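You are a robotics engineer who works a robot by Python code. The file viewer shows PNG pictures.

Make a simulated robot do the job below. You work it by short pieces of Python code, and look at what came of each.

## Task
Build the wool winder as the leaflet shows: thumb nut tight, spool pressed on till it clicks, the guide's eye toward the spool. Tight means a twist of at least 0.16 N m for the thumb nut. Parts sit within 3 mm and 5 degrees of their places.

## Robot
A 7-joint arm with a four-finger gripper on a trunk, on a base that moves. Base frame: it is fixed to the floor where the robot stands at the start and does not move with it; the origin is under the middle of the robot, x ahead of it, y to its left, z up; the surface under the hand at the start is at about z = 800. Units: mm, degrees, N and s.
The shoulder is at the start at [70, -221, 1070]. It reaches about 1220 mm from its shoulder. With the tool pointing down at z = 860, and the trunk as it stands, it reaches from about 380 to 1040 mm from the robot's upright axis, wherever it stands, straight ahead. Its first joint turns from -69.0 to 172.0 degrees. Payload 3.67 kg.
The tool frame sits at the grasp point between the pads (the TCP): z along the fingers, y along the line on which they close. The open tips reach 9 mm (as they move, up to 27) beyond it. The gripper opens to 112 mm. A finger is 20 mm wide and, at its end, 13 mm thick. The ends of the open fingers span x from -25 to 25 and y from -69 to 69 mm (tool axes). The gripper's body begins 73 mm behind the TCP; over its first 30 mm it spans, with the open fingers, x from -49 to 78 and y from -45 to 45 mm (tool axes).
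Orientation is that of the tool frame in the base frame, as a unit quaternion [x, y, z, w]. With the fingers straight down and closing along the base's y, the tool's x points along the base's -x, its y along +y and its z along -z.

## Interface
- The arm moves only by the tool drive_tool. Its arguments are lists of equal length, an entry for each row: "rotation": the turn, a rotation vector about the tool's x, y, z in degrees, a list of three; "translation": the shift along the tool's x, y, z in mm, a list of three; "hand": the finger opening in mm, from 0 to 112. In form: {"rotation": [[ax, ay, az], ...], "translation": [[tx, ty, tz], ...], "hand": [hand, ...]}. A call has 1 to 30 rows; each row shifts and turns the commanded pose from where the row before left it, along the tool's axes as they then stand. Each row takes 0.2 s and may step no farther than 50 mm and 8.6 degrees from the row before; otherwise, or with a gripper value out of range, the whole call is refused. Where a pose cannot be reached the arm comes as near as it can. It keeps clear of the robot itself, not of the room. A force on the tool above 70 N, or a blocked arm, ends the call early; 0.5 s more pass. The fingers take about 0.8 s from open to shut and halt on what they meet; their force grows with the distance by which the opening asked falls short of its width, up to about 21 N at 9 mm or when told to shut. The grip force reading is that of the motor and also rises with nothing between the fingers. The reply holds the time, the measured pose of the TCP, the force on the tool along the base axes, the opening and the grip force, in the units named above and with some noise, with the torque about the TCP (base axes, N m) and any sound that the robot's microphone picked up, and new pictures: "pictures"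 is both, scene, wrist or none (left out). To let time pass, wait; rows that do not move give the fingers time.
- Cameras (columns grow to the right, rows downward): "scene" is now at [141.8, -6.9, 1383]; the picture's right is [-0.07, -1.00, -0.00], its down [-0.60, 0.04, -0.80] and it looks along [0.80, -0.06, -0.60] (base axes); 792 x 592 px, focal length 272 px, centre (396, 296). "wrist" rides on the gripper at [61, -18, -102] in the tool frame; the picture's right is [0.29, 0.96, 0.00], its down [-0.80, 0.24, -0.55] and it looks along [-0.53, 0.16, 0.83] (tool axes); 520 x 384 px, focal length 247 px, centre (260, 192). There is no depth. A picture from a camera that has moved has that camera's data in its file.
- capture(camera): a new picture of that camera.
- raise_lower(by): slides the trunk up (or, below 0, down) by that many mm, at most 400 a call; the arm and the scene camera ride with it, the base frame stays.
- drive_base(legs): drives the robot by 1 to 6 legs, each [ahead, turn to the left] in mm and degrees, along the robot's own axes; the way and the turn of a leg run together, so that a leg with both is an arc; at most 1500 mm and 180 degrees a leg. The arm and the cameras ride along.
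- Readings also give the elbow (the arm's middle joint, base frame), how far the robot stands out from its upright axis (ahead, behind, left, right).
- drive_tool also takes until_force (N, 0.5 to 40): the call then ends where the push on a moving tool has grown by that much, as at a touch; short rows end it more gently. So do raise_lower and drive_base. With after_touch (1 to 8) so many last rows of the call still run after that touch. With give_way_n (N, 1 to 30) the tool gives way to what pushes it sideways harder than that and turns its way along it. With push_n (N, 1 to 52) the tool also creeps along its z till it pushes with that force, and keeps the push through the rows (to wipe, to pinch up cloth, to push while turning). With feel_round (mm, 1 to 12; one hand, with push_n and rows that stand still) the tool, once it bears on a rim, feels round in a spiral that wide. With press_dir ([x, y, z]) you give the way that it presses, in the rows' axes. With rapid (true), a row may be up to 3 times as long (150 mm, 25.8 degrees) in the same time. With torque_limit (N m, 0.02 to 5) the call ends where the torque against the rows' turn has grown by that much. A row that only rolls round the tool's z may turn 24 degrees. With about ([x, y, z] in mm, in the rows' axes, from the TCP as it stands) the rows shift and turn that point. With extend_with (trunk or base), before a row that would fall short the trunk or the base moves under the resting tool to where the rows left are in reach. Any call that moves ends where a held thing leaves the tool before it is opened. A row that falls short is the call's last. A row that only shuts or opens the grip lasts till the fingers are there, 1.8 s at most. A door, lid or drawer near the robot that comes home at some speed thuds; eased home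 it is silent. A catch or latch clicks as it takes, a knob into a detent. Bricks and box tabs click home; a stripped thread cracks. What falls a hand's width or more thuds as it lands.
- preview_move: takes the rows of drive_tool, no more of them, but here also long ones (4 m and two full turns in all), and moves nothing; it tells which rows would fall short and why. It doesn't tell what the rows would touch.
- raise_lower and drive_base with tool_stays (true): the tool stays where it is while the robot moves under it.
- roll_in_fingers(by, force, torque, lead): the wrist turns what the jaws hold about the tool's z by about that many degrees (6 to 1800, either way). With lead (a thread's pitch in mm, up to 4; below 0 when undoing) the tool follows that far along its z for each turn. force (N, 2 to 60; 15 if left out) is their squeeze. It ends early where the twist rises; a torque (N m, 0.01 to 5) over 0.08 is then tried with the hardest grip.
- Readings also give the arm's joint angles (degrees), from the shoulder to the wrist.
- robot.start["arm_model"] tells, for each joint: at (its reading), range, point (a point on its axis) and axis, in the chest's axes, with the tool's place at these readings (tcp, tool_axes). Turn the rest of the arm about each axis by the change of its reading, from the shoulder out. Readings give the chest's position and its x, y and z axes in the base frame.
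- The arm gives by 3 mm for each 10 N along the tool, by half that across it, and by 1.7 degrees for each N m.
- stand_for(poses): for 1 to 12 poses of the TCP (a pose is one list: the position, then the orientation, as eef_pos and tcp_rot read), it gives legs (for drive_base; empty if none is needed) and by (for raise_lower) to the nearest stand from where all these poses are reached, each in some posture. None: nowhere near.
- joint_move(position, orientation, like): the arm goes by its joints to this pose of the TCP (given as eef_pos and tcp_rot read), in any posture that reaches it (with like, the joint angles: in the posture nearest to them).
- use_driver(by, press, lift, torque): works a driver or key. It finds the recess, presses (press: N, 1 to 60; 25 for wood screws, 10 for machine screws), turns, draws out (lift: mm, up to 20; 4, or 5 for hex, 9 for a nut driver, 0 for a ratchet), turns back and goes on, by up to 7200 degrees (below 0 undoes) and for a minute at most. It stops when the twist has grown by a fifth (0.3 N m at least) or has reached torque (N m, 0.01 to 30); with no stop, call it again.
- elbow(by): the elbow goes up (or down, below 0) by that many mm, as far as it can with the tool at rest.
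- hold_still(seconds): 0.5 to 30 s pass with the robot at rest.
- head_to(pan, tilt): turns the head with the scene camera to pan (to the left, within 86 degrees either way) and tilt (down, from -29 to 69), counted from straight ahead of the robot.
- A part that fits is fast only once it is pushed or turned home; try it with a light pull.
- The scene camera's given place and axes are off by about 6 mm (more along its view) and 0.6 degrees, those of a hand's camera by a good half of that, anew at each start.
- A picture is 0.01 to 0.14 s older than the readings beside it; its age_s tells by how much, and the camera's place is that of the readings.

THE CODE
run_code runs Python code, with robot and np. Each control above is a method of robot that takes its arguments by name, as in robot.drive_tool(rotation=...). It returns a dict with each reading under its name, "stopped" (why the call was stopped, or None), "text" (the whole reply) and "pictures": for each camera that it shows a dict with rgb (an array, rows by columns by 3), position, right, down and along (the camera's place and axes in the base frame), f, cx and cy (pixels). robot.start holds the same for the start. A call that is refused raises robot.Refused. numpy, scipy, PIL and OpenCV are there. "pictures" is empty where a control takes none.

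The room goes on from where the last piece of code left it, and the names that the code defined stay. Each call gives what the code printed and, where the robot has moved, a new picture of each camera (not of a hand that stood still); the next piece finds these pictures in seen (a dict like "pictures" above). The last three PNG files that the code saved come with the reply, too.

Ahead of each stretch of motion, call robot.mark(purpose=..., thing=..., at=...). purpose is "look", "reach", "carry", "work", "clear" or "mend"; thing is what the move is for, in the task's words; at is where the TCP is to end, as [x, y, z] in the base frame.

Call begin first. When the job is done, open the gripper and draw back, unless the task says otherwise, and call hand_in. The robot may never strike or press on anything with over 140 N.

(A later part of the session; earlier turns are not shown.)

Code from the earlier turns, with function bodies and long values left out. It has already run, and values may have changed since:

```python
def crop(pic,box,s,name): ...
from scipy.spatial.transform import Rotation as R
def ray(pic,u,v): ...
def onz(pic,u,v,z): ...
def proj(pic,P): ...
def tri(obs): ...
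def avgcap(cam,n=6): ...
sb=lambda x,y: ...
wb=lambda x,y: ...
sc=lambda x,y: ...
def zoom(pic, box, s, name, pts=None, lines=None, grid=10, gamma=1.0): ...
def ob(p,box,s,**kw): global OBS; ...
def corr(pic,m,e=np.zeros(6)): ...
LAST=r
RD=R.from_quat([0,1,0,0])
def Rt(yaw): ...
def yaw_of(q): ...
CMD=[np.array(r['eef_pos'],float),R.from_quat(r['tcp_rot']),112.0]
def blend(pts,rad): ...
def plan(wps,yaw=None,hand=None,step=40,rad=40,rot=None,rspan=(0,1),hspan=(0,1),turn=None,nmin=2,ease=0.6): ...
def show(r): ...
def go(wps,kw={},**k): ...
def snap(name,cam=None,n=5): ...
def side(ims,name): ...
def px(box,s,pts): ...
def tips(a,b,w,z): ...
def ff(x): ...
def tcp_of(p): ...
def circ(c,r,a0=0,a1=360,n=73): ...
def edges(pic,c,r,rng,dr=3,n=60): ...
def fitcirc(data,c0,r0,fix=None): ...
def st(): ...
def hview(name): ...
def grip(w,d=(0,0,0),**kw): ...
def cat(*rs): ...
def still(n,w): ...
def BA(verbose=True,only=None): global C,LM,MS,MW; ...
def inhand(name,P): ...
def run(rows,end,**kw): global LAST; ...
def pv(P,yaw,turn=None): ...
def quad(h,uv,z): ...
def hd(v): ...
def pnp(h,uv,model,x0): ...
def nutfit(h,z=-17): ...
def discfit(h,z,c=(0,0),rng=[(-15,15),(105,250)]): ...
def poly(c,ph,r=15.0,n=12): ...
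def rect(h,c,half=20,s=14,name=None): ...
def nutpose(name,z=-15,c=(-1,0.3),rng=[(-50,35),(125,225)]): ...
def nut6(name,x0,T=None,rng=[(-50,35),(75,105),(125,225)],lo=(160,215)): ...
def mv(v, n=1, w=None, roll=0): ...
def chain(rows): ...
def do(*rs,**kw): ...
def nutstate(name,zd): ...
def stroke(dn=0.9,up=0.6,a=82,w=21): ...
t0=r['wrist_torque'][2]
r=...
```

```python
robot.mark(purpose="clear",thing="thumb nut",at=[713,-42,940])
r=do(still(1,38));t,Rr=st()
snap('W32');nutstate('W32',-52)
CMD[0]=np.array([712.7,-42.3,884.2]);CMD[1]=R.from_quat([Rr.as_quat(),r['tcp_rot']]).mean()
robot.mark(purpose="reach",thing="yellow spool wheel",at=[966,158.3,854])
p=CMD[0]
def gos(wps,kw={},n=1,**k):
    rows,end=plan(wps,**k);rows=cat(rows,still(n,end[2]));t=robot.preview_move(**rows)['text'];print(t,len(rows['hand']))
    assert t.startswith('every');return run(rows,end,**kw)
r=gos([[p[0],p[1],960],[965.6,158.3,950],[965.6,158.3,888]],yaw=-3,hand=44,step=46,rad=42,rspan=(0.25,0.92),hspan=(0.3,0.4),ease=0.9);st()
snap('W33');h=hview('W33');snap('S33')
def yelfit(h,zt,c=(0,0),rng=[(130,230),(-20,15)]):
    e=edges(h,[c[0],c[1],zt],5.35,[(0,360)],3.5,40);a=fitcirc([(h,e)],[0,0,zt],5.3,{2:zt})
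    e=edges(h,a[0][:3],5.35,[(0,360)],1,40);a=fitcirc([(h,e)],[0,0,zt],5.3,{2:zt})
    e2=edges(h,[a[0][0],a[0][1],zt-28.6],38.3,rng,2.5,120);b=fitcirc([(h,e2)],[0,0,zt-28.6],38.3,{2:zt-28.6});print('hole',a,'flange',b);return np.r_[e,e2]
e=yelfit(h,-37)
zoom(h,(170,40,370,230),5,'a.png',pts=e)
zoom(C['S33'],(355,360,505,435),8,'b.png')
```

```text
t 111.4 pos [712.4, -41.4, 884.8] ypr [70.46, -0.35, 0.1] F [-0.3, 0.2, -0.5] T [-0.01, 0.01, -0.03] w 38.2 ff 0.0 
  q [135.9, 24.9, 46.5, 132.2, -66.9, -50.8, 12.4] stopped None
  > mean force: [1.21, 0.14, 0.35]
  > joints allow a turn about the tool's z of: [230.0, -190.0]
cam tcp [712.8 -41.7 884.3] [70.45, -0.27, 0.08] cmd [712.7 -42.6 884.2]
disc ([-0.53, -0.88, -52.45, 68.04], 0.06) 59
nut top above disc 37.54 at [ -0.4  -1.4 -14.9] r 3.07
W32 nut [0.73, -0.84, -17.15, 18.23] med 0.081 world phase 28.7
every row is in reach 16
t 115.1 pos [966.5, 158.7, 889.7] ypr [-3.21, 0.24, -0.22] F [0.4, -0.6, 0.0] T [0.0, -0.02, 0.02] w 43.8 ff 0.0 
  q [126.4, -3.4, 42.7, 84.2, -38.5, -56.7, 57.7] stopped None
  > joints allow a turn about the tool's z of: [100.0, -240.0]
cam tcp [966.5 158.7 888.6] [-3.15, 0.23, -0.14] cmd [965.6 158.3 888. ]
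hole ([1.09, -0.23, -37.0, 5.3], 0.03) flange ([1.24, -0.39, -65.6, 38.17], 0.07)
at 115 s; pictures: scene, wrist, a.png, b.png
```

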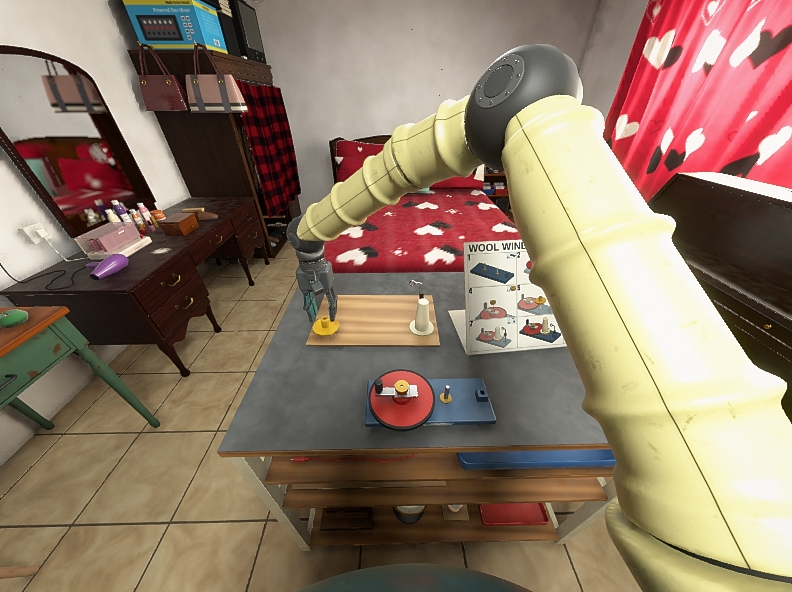

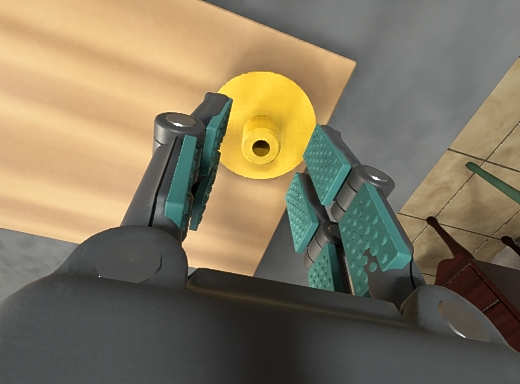

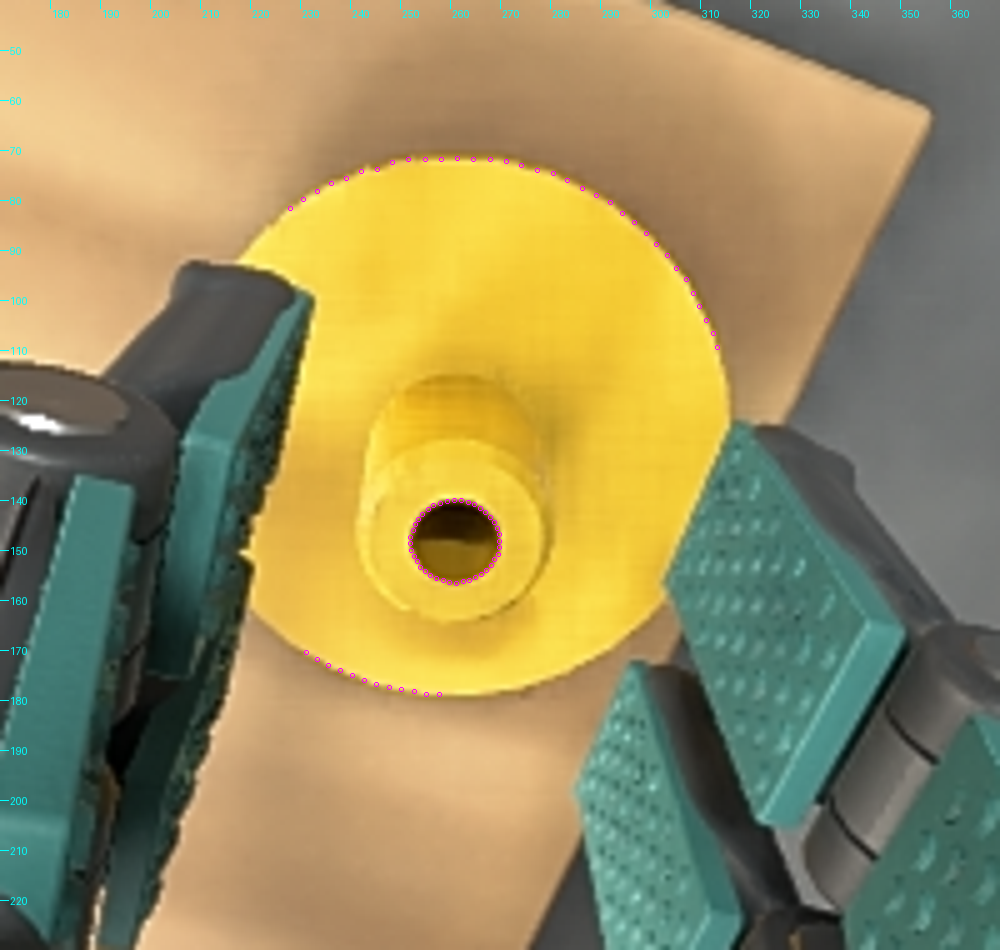

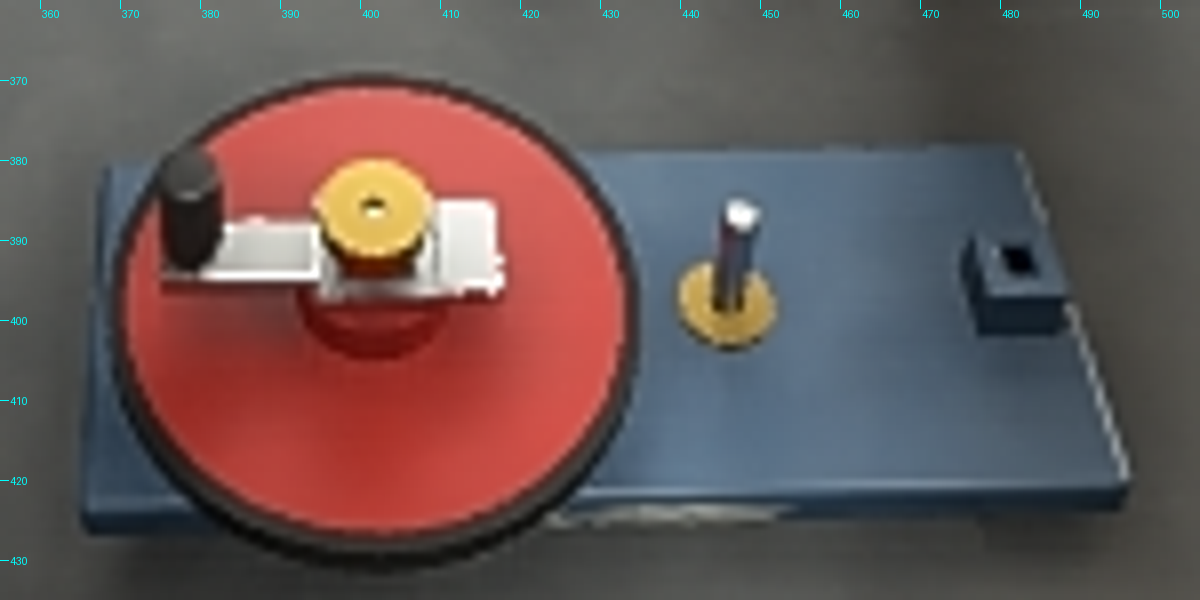

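```python
p=CMD[0]+hd([1.1,-0.3,0])
rows,end=plan([p-[0,0,8],p-[0,0,34]],hand=33,step=14,rad=4); end[2]=0.
r=run(cat(rows,still(1,33),still(2,0)),end);st()
snap('W34');h=hview('W34');e=yelfit(h,-3,rng=[(160,205),(-15,15)])
zoom(h,(170,50,370,240),5,'a.png',pts=e)
```

```text
t 117.0 pos [968.3, 158.4, 854.0] ypr [-3.32, 0.46, -0.22] F [0.4, -0.3, -0.3] T [0.02, 0.0, -0.01] w 19.8 ff 20.8 
  q [123.9, -4.0, 41.6, 84.2, -40.0, -54.4, 58.4] stopped None
  > mean force: [0.1, -0.12, -0.06]
  > joints allow a turn about the tool's z of: [100.0, -240.0]
cam tcp [967.4 158.8 852.5] [-3.18, 0.42, -0.21] cmd [966.7 157.9 854. ]
hole ([1.33, 0.37, -3.0, 5.48], 0.03) flange ([1.21, -0.16, -31.6, 39.05], 0.07)
at 117 s; pictures: scene, wrist, a.png
```

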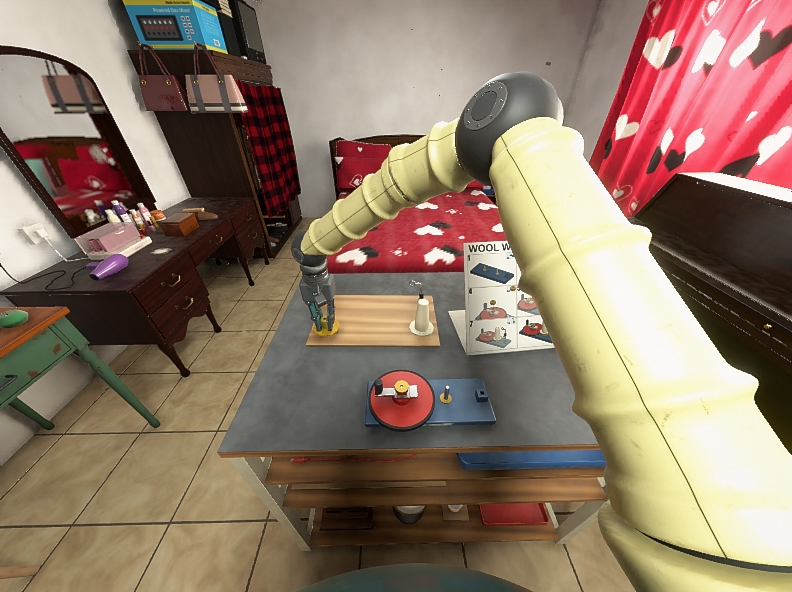

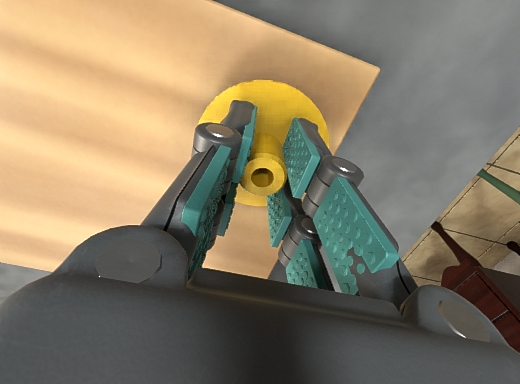

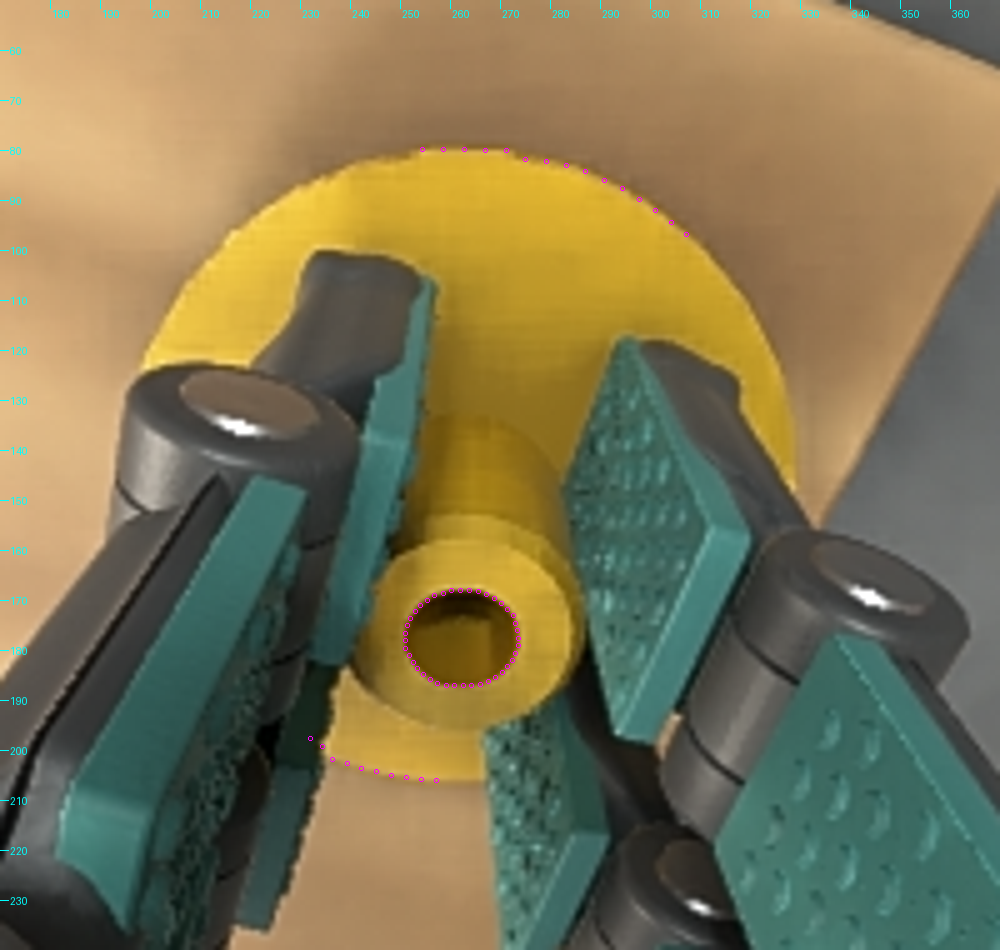

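```python
robot.mark(purpose="carry",thing="yellow spool wheel",at=[706.5,-141.7,867])
p=CMD[0];CMD[1]=R.from_euler('zyx',[-3.2,0.3,-0.15],degrees=True)*RD
r=gos([[p[0],p[1],940],[706.4,-141.7,945],[706.4,-141.7,914]],yaw=-3.2,step=46,rad=40,ease=0.95);st()
snap('W35');h=hview('W35');e=yelfit(h,-0.7,rng=[(160,205),(-15,15)])
zoom(C['W35'],(0,0,520,300),2.6,'a.png',pts=[LM[k] for k in('pin1','pin2','wash2','baseBR','baseFR','sock','sockFL','sockFR','sockBL')],grid=20)
zoom(h,(80,50,190,150),10,'b.png')
```

```text
every row is in reach 18
t 120.9 pos [707.3, -143.2, 913.4] ypr [-3.32, -0.01, 0.23] F [-1.6, 0.3, 0.0] T [0.01, 0.03, 0.0] w 19.8 ff 20.6 
  q [153.5, 23.6, 26.0, 136.1, -52.9, -40.3, 63.9] stopped None
  > joints allow a turn about the tool's z of: [180.0, -250.0]
cam tcp [ 705.3 -142.9  911.9] [-3.15, -0.1, 0.14] cmd [ 706.4 -141.7  914. ]
hole ([0.01, -0.07, -0.7, 5.37], 0.03) flange ([0.28, -0.2, -29.3, 38.43], 0.07)
at 121 s; pictures: scene, wrist, a.png, b.png
```

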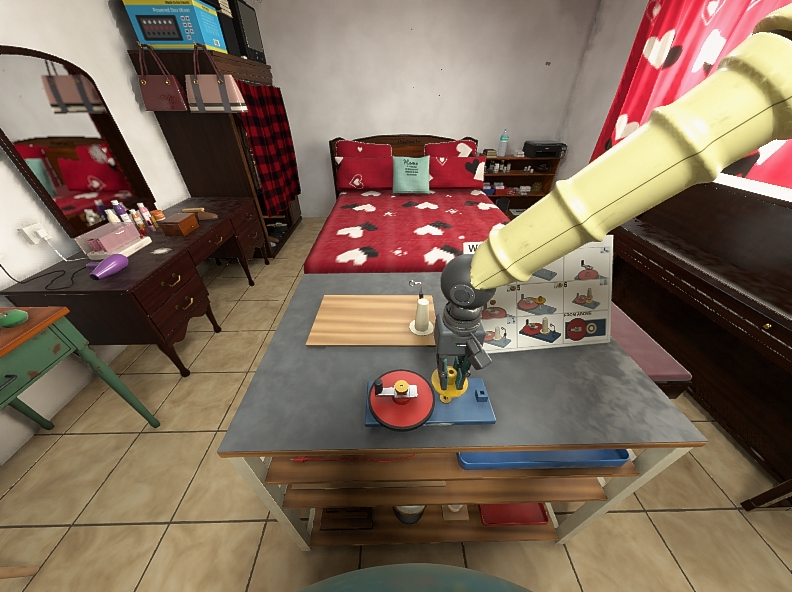

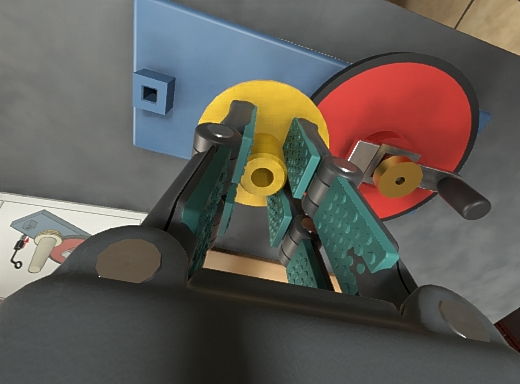

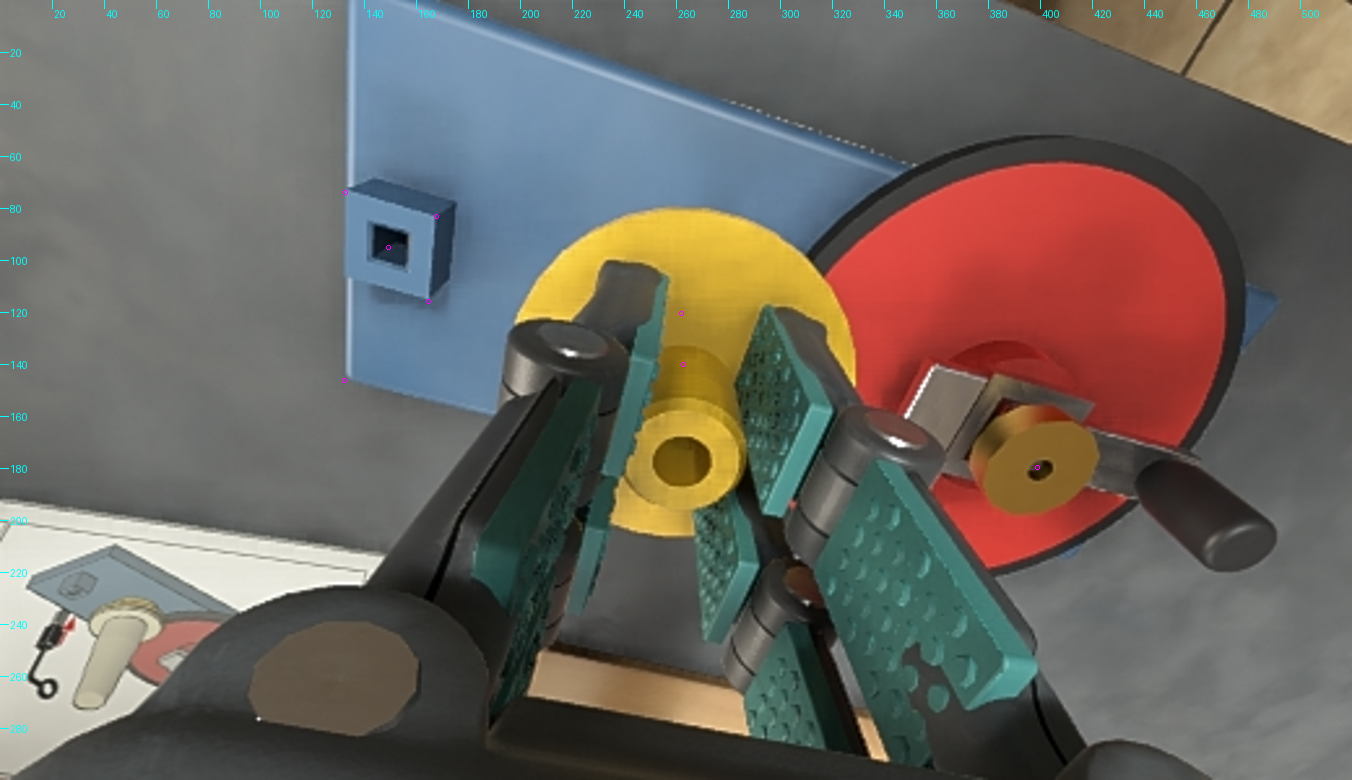

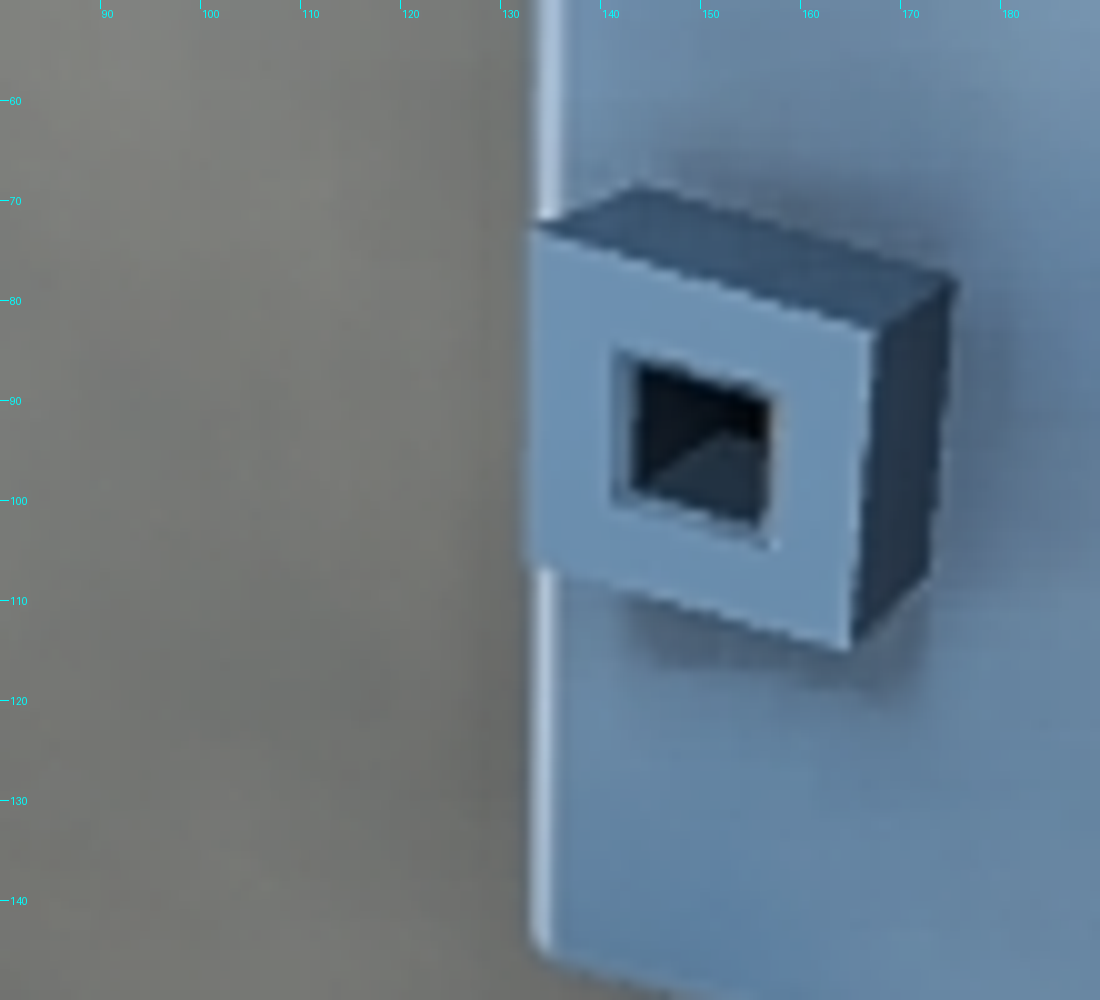

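```python
uvs=px((80,50),10,[(531,226),(876,332),(851,651),(524,567)])
for zs in(-73,-74,-75,-76):
    q=quad(h,uvs,zs).mean(0)
    e=edges(h,[0,101,zs+28.4],3.1,[(0,360)],2.5,30);n=np.array(fitcirc([(h,e)],[0,101,zs+28.4],3.1,{2:zs+28.4})[0][:2])
    print(zs,n,np.linalg.norm(n-q),'pin2',np.round(q+(n-q)*80/180,2).tolist())
discfit(h,-81,(0,101),[(90,240)]);
```

```text
centre [0.37, -78.23] sides [21.7 21.6 22.  22.3] ang [-0.5  0.1  1.2 -0.8] 0.01
-73 [ 0.4 99.4] 177.60161859747112 pin2 [0.38, 0.7]
centre [0.7, -78.58] sides [21.8 21.8 22.2 22.4] ang [-0.5  0.1  1.2 -0.8] 0.01
-74 [  0.8 100.2] 178.73844118193136 pin2 [0.73, 0.86]
centre [1.03, -78.93] sides [21.9 21.9 22.3 22.6] ang [-0.5  0.1  1.2 -0.8] 0.01
-75 [  1.2 100.9] 179.8652831725033 pin2 [1.09, 1.01]
centre [1.37, -79.27] sides [22.1 22.  22.4 22.7] ang [-0.5  0.1  1.2 -0.8] 0.01
-76 [  1.5 101.7] 180.99212487985216 pin2 [1.44, 1.17]
disc ([9.2, -32.34, 100.71, 68.04], 0.49) 18
at 121 s; pictures: none, as the robot has not moved
```

```python
p=CMD[0]+hd([0.4,0.8,0])
r=go([p-[0,0,3],p-[0,0,50]],step=4.6,rad=2,ease=0,kw=dict(until_force=5));st()
snap('W36');h=hview('W36');e=yelfit(h,-0.7,rng=[(160,205),(-15,15)]);snap('S36')
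zoom(h,(170,50,370,240),5,'a.png')
zoom(C['S36'],(355,360,505,435),8,'b.png')
```

```text
rows 11
t 122.4 pos [707.9, -140.8, 898.2] ypr [-3.09, 0.01, -0.23] F [0.0, -2.4, 0.9] T [-0.14, 0.04, -0.03] w 19.8 ff 20.4 
  q [152.1, 21.6, 25.1, 136.1, -54.0, -38.0, 65.1] stopped stopped in row 5: the force on the tool changed by as much as was asked; the commanded pose now lies on the row's line, as far along as the tool got
  > joints allow a turn about the tool's z of: [180.0, -250.0]
  > stopped in row 5: the force on the tool changed by as much as was asked; the commanded pose now lies on the row's line, as far along as the tool got
cam tcp [ 707.1 -139.7  896.3] [-3.13, -0.02, -0.26] cmd [ 706.8 -140.9  897.5]
hole ([0.01, -0.06, -0.7, 5.37], 0.02) flange ([0.25, -0.22, -29.3, 38.43], 0.04)
at 122 s; pictures: scene, wrist, a.png, b.png
```

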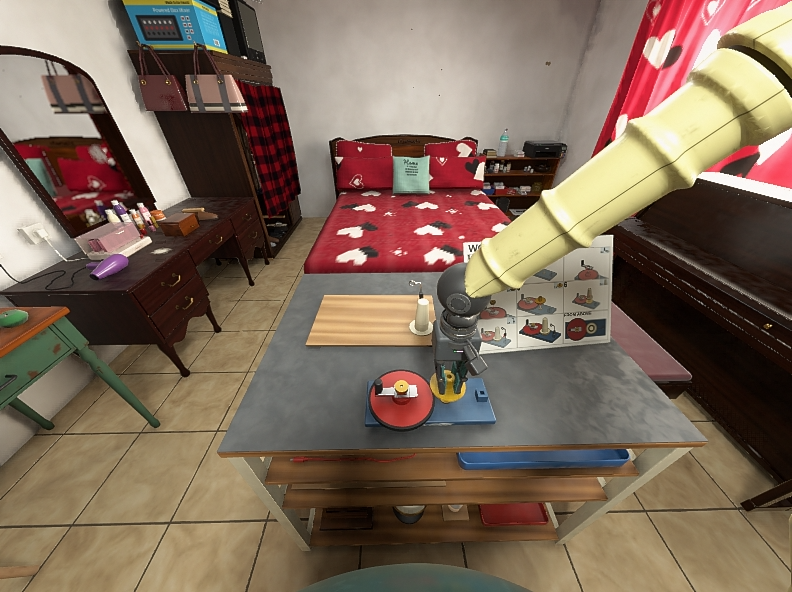

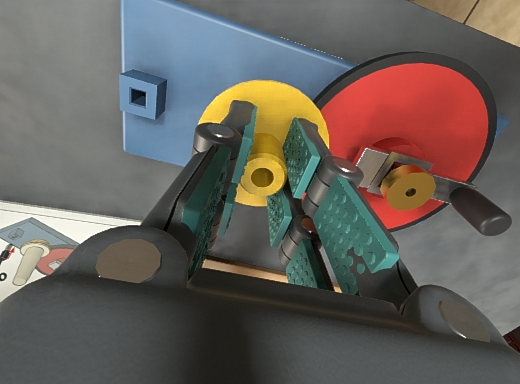

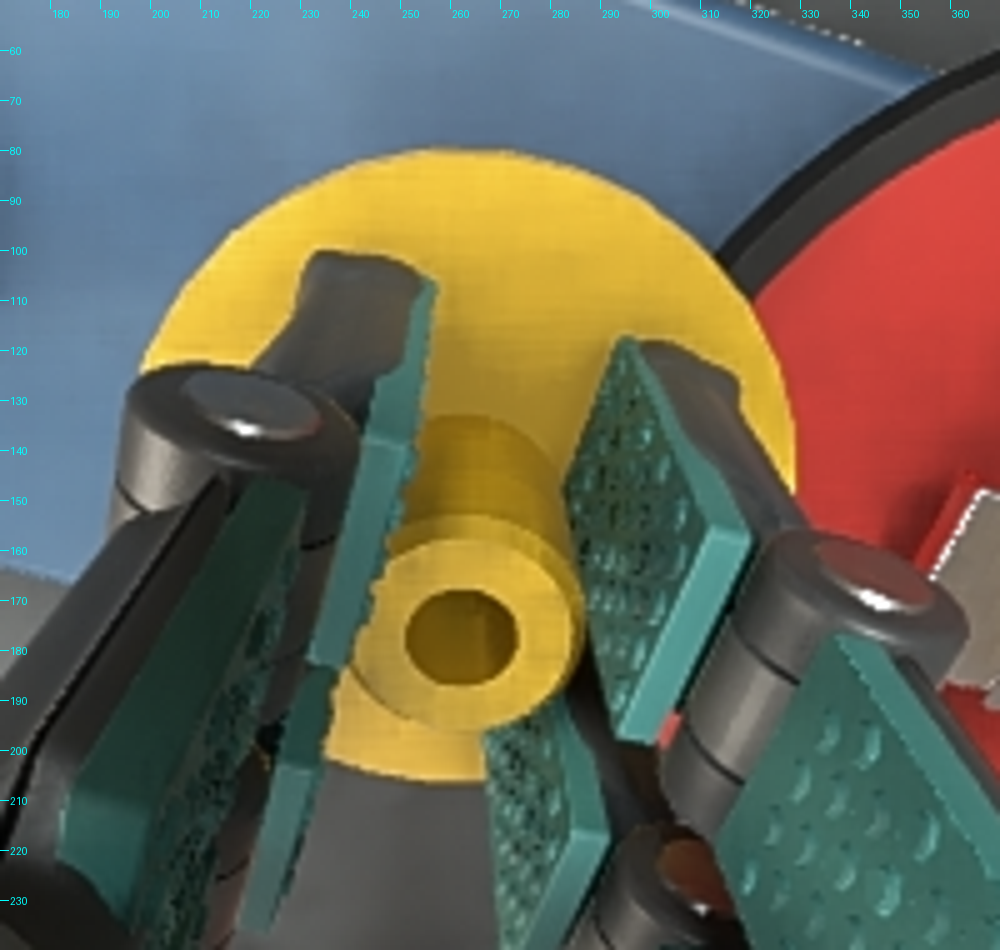

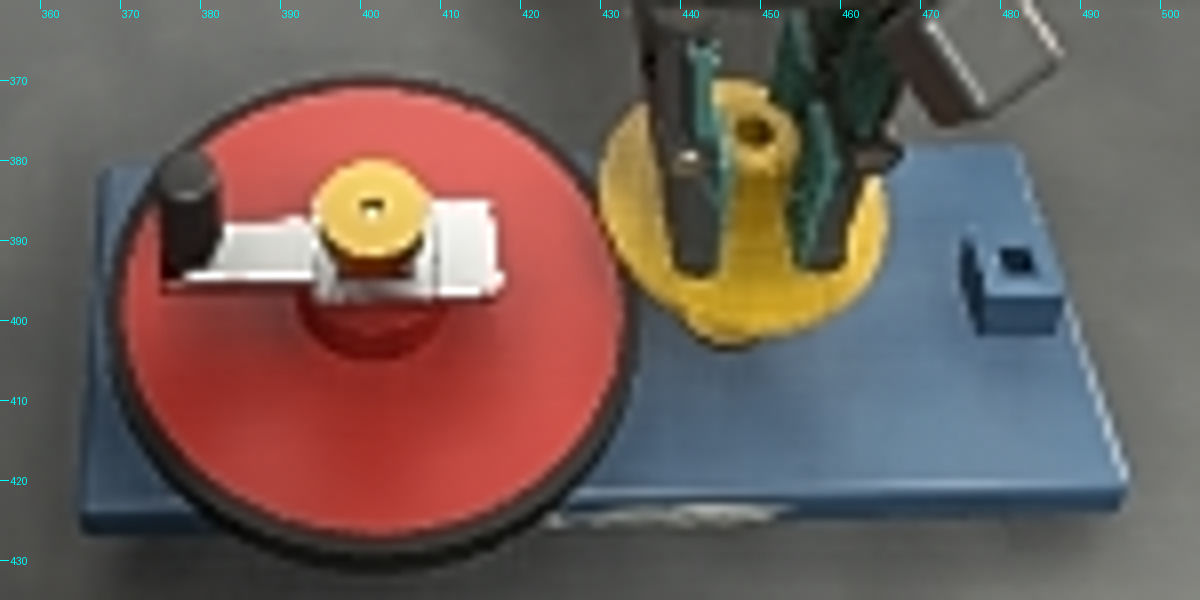

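```python
p=CMD[0]+[0,-1.2,0]
r=go([p-[0,0,2],p-[0,0,34]],step=4.3,rad=1.5,ease=0,kw=dict(until_force=6));st()
snap('W37');h=hview('W37');e=yelfit(h,-0.7,rng=[(160,205),(-15,15)]);snap('S37')
zoom(h,(170,50,370,240),5,'a.png')
zoom(C['S37'],(355,360,505,435),8,'b.png')
```

```text
rows 8
t 124.8 pos [707.8, -141.0, 866.9] ypr [-3.21, -0.23, -0.12] F [0.6, 0.5, -0.3] T [0.03, 0.02, -0.01] w 19.8 ff 20.8 
  q [149.7, 18.8, 22.8, 136.6, -56.6, -33.0, 66.9] stopped stopped in row 8: the force on the tool changed by as much as was asked; the commanded pose now lies on the row's line, as far along as the tool got
  > joints allow a turn about the tool's z of: [190.0, -250.0]
  > stopped in row 8: the force on the tool changed by as much as was asked; the commanded pose now lies on the row's line, as far along as the tool got
cam tcp [ 707.5 -140.9  864.8] [-3.27, -0.15, -0.03] cmd [ 706.8 -142.1  866.1]
hole ([0.33, -0.03, -0.7, 5.35], 0.03) flange ([0.12, -0.28, -29.3, 38.3], 0.07)
at 125 s; pictures: scene, wrist, a.png, b.png
```

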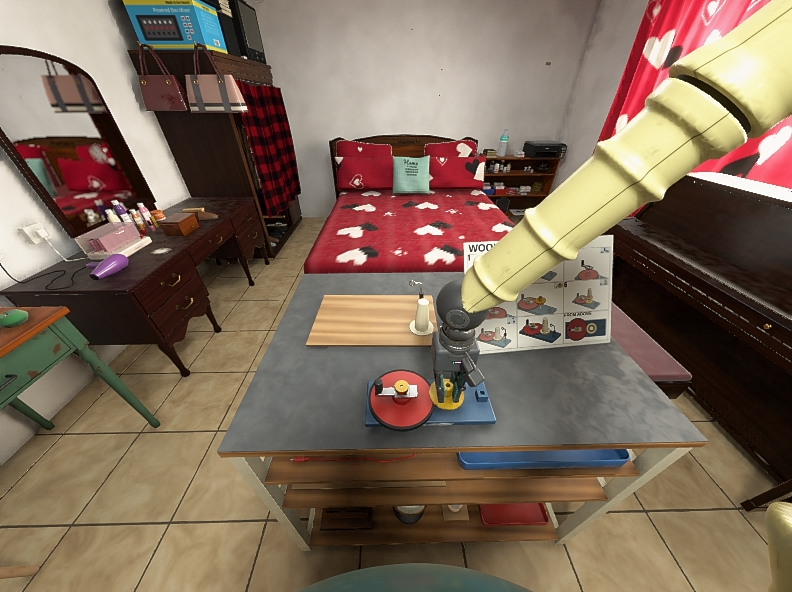

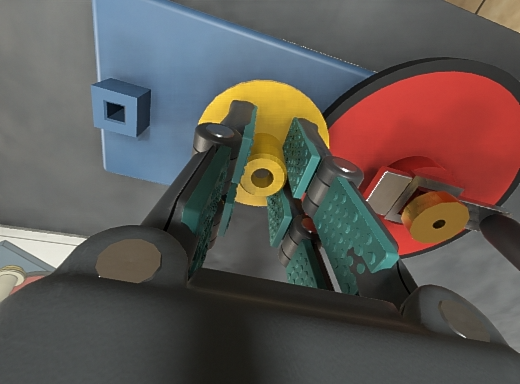

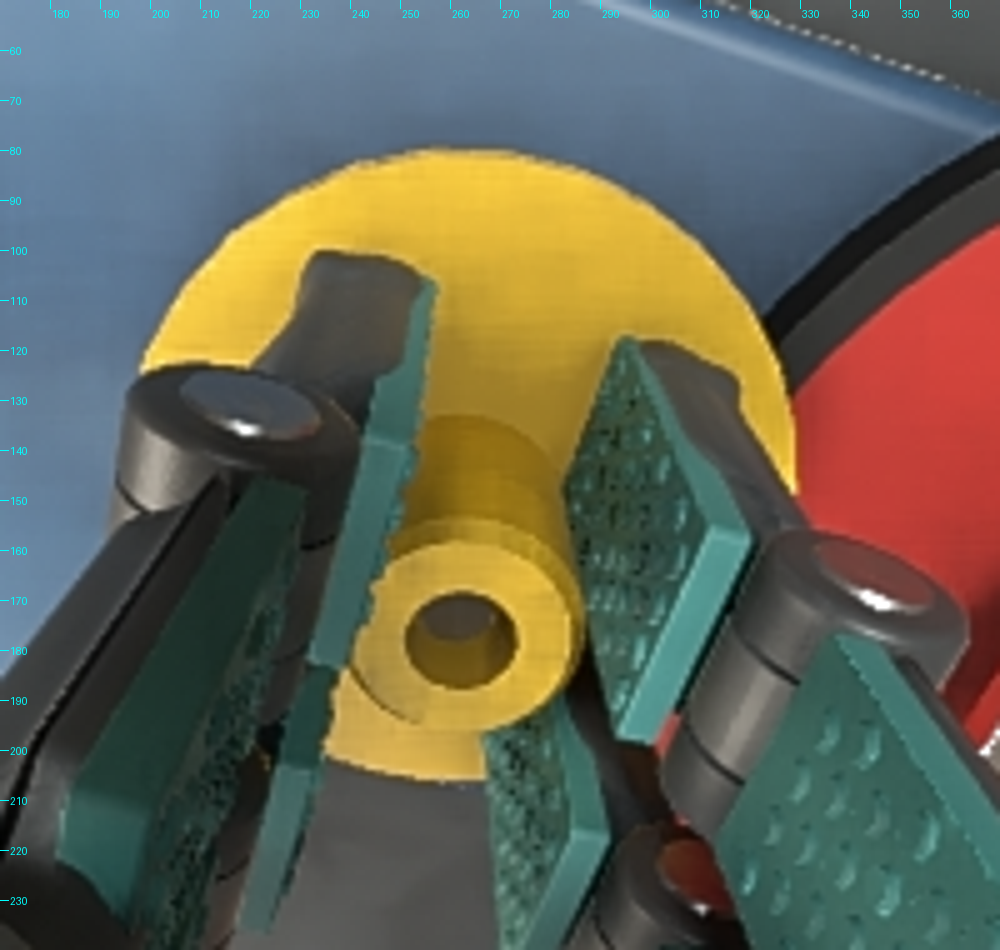

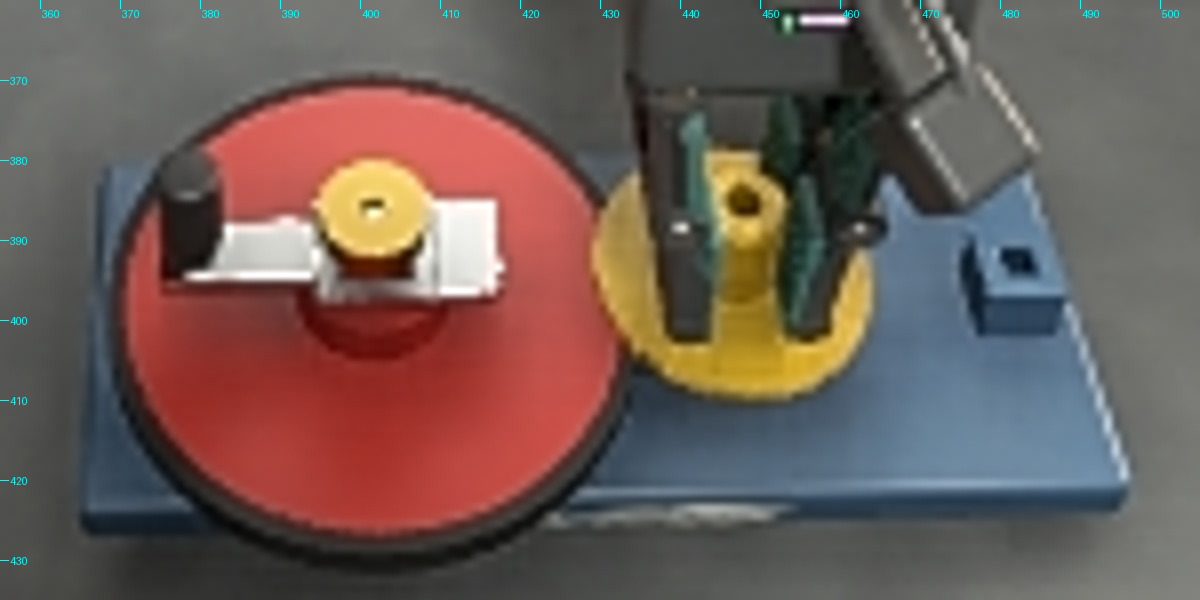

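```python
print(LAST['elbow'])
c0=[952.4,-125,809]
d=[(C['W2'],edges(C['W2'],c0,36,[(0,120)],5,60)),(C['W4'],edges(C['W4'],c0,36,[(0,110)],5,60)),(C['W10'],edges(C['W10'],c0,36,[(20,150)],5,60))]
print(fitcirc(d,c0,36),fitcirc(d,c0,36,{2:809}))
sp=np.array(fitcirc(d,c0,36,{2:809})[0][:3])
for z in(900,905,910):print(onz(C['S1'],300+1111/9,272+274/9,z))
side([zoom(C['W2'],(0,0,150,110),4,'a.png',pts=d[0][1]),zoom(C['W10'],(0,185,80,290),5,'a.png',pts=d[2][1]),zoom(C['S1'],(400,285,440,345),9,'a.png',lines=[circ(sp,36),circ(sp,21),circ(sp+[0,0,97],15)])],'a.png')
```

```text
[553.2, -374.8, 1477.2]
([955.05, -123.28, 811.65, 35.55], 0.43) ([955.36, -124.66, 809.0, 35.32], 0.46)
[ 961.6 -126.4  900. ]
[ 955.2 -125.1  905. ]
[ 948.8 -123.8  910. ]
at 125 s; pictures: a.png
```

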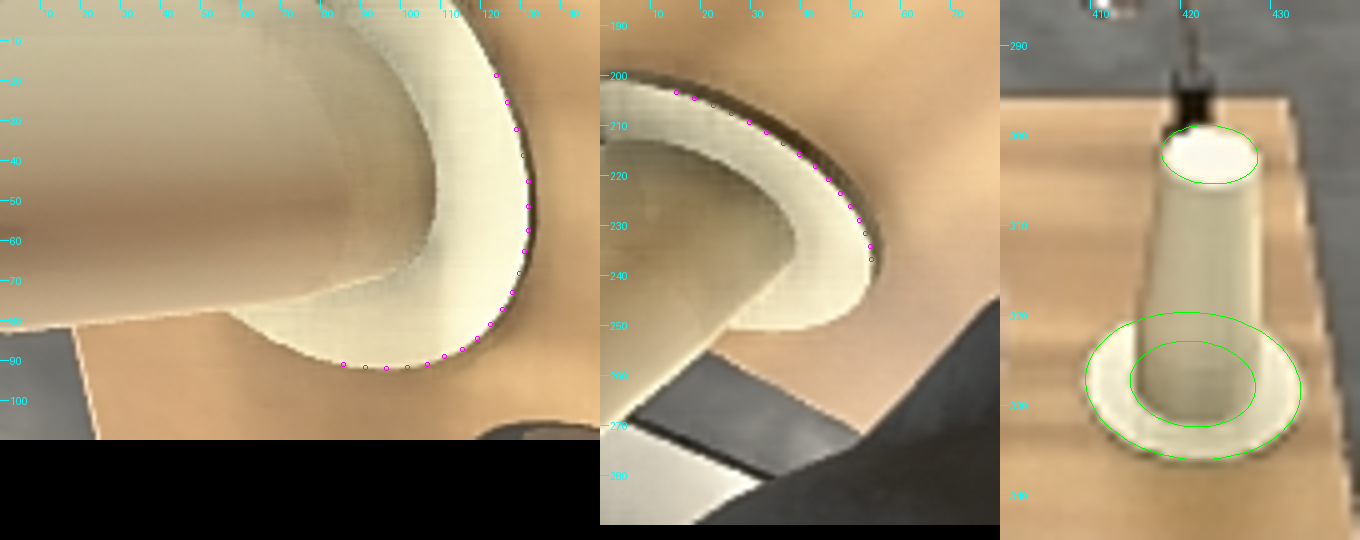

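```python
robot.mark(purpose="clear",thing="yellow spool wheel",at=[707,-142,920])
r=do(mv([0,0,0],1,36))
snap('W38');yelfit(hview('W38'),-0.7,rng=[(160,205),(-15,15)])
robot.mark(purpose="reach",thing="spool",at=[955.3,-124.5,892])
p=CMD[0]
r=gos([[p[0],p[1],950],[954.8,-124.8,985],[954.8,-124.8,892]],hand=58,step=46,rad=42,hspan=(0.2,0.5),ease=0.95);st();print(r['elbow'])
snap('W39');h=hview('W39');snap('S39')
zoom(h,(150,40,390,280),4.5,'a.png',lines=[circ([0,0,13],15),circ([0,0,-83],35.3)])
zoom(C['S39'],(355,360,505,435),8,'b.png')
```

```text
t 125.3 pos [706.4, -140.7, 866.2] ypr [-3.21, -0.23, -0.01] F [0.3, 0.1, 0.4] T [0.01, -0.02, -0.01] w 36.1 ff 0.0 
  q [149.7, 18.7, 22.9, 136.6, -56.6, -32.9, 67.1] stopped None
  > mean force: [0.29, -0.04, -0.33]
  > joints allow a turn about the tool's z of: [190.0, -250.0]
hole ([1.26, -0.78, -0.7, 5.33], 0.03) flange ([1.16, -0.8, -29.3, 38.3], 0.09)
every row is in reach 15
t 128.6 pos [957.3, -125.8, 893.9] ypr [-3.21, -0.12, 0.11] F [-0.1, -0.4, 0.2] T [-0.01, -0.02, 0.01] w 58.1 ff 0.0 
  q [134.3, 19.4, 30.8, 101.6, -46.1, -51.6, 46.7] stopped None
  > joints allow a turn about the tool's z of: [170.0, -230.0]
cam tcp [ 957.  -125.3  893.7] [-3.13, -0.22, 0.06] cmd [ 954.8 -124.8  892. ]
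[650.3, -376.1, 1390.5]
at 129 s; pictures: scene, wrist, a.png, b.png
```

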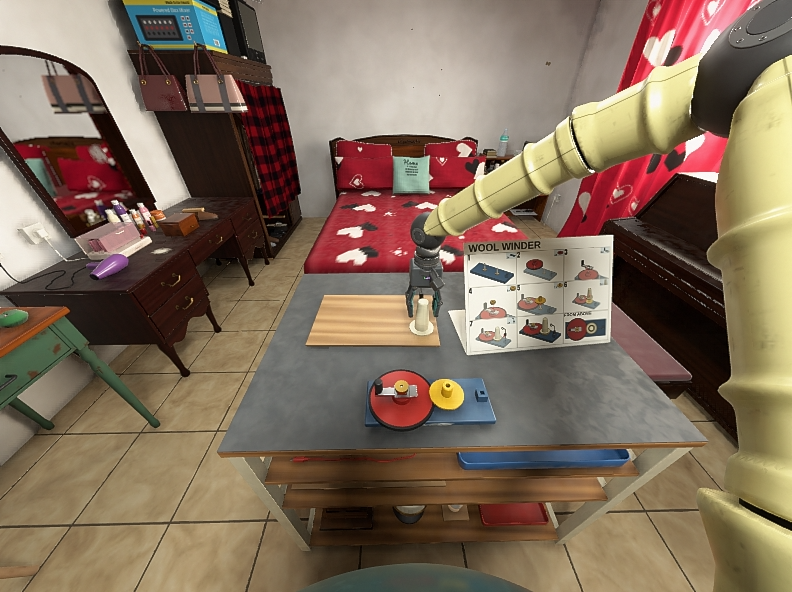

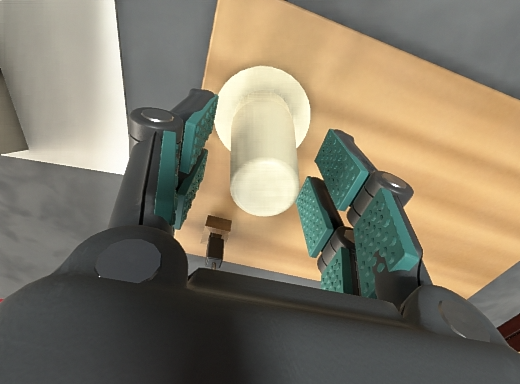

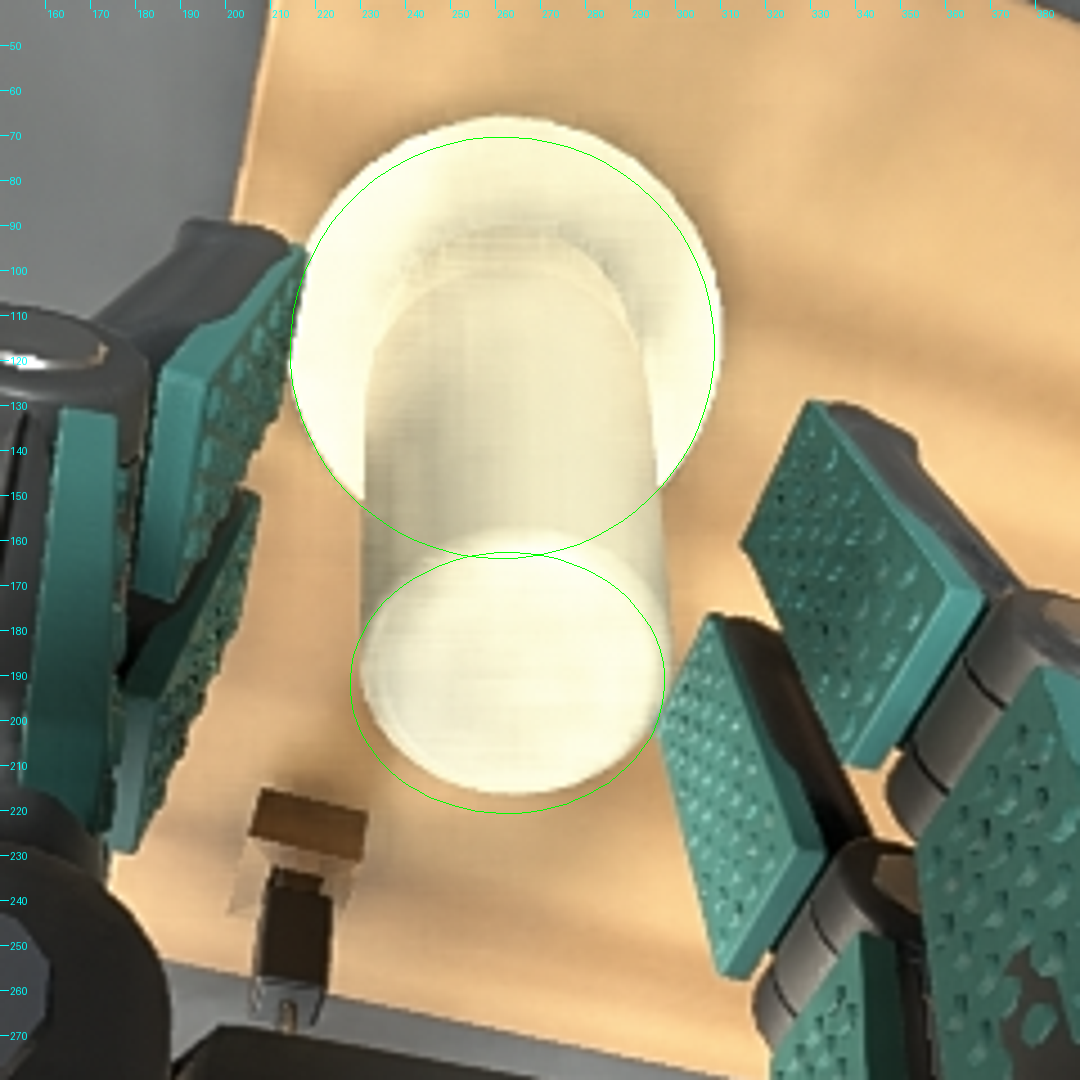

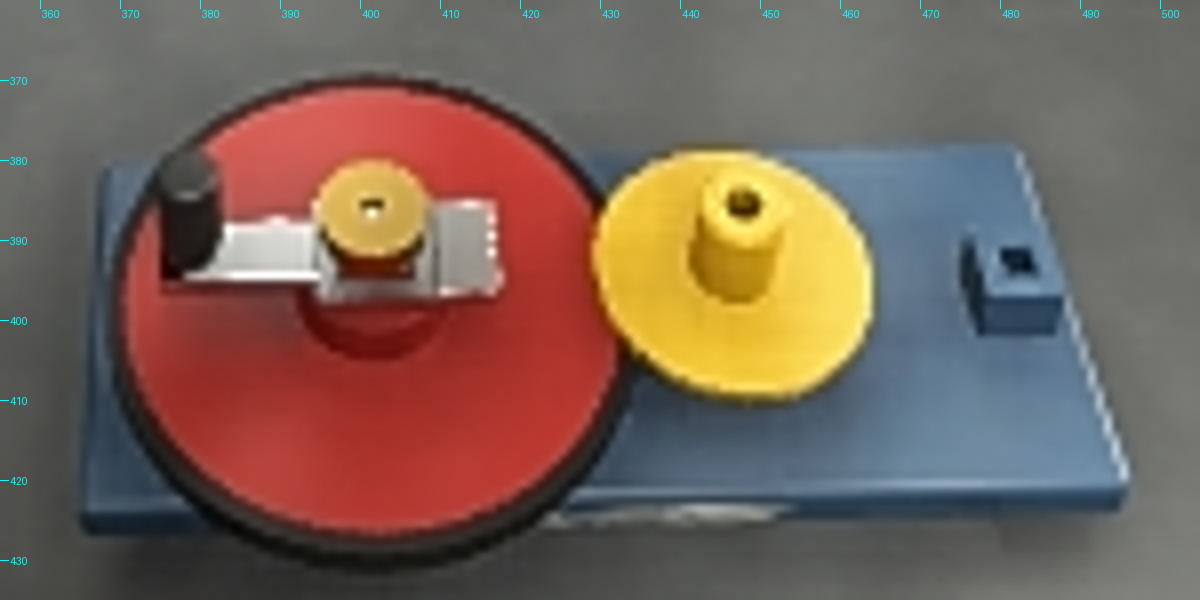

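```python
def spoolfit(h,z=-84.5,c=(-1,0),rng=[(100,235)]):
    e=edges(h,[c[0],c[1],z],35.8,rng,4,120);a=fitcirc([(h,e)],[0,0,z],35.5,{2:z})
    e2=edges(h,[c[0],c[1],z+95],15,[(-35,45)],3,90);b=fitcirc([(h,e2)],[0,0,z+95],15,{2:z+95,3:15});print('flange',a,'top',b);return np.array(a[0]),np.r_[e,e2]
a,e=spoolfit(h)
rows,end=plan([CMD[0]+hd([a[0]*0.8,a[1]*0.8,0])],nmin=1,hand=46); end[2]=0.
r=run(cat(rows,still(2,0)),end);st()
snap('W40');h=hview('W40');a,e=spoolfit(h,rng=[(150,205)])
zoom(h,(150,40,390,280),4.5,'a.png',pts=e)
```

```text
flange ([-1.53, -0.02, -84.5, 36.25], 0.08) top ([-0.82, 0.74, 10.5, 15.0], 0.04)
t 129.4 pos [955.5, -125.1, 894.0] ypr [-3.21, -0.01, 0.23] F [0.3, 0.2, -0.6] T [-0.01, -0.02, 0.03] w 34.9 ff 20.6 
  q [134.4, 19.5, 30.7, 101.9, -46.1, -51.5, 46.7] stopped None
  > mean force: [0.04, -0.14, -0.4]
  > joints allow a turn about the tool's z of: [170.0, -230.0]
cam tcp [ 953.8 -125.3  893.4] [-3.16, -0.08, 0.18] cmd [ 953.6 -124.7  892. ]
flange ([-0.19, -0.4, -84.5, 36.21], 0.07) top ([0.94, 0.53, 10.5, 15.0], 0.05)
at 129 s; pictures: scene, wrist, a.png
```

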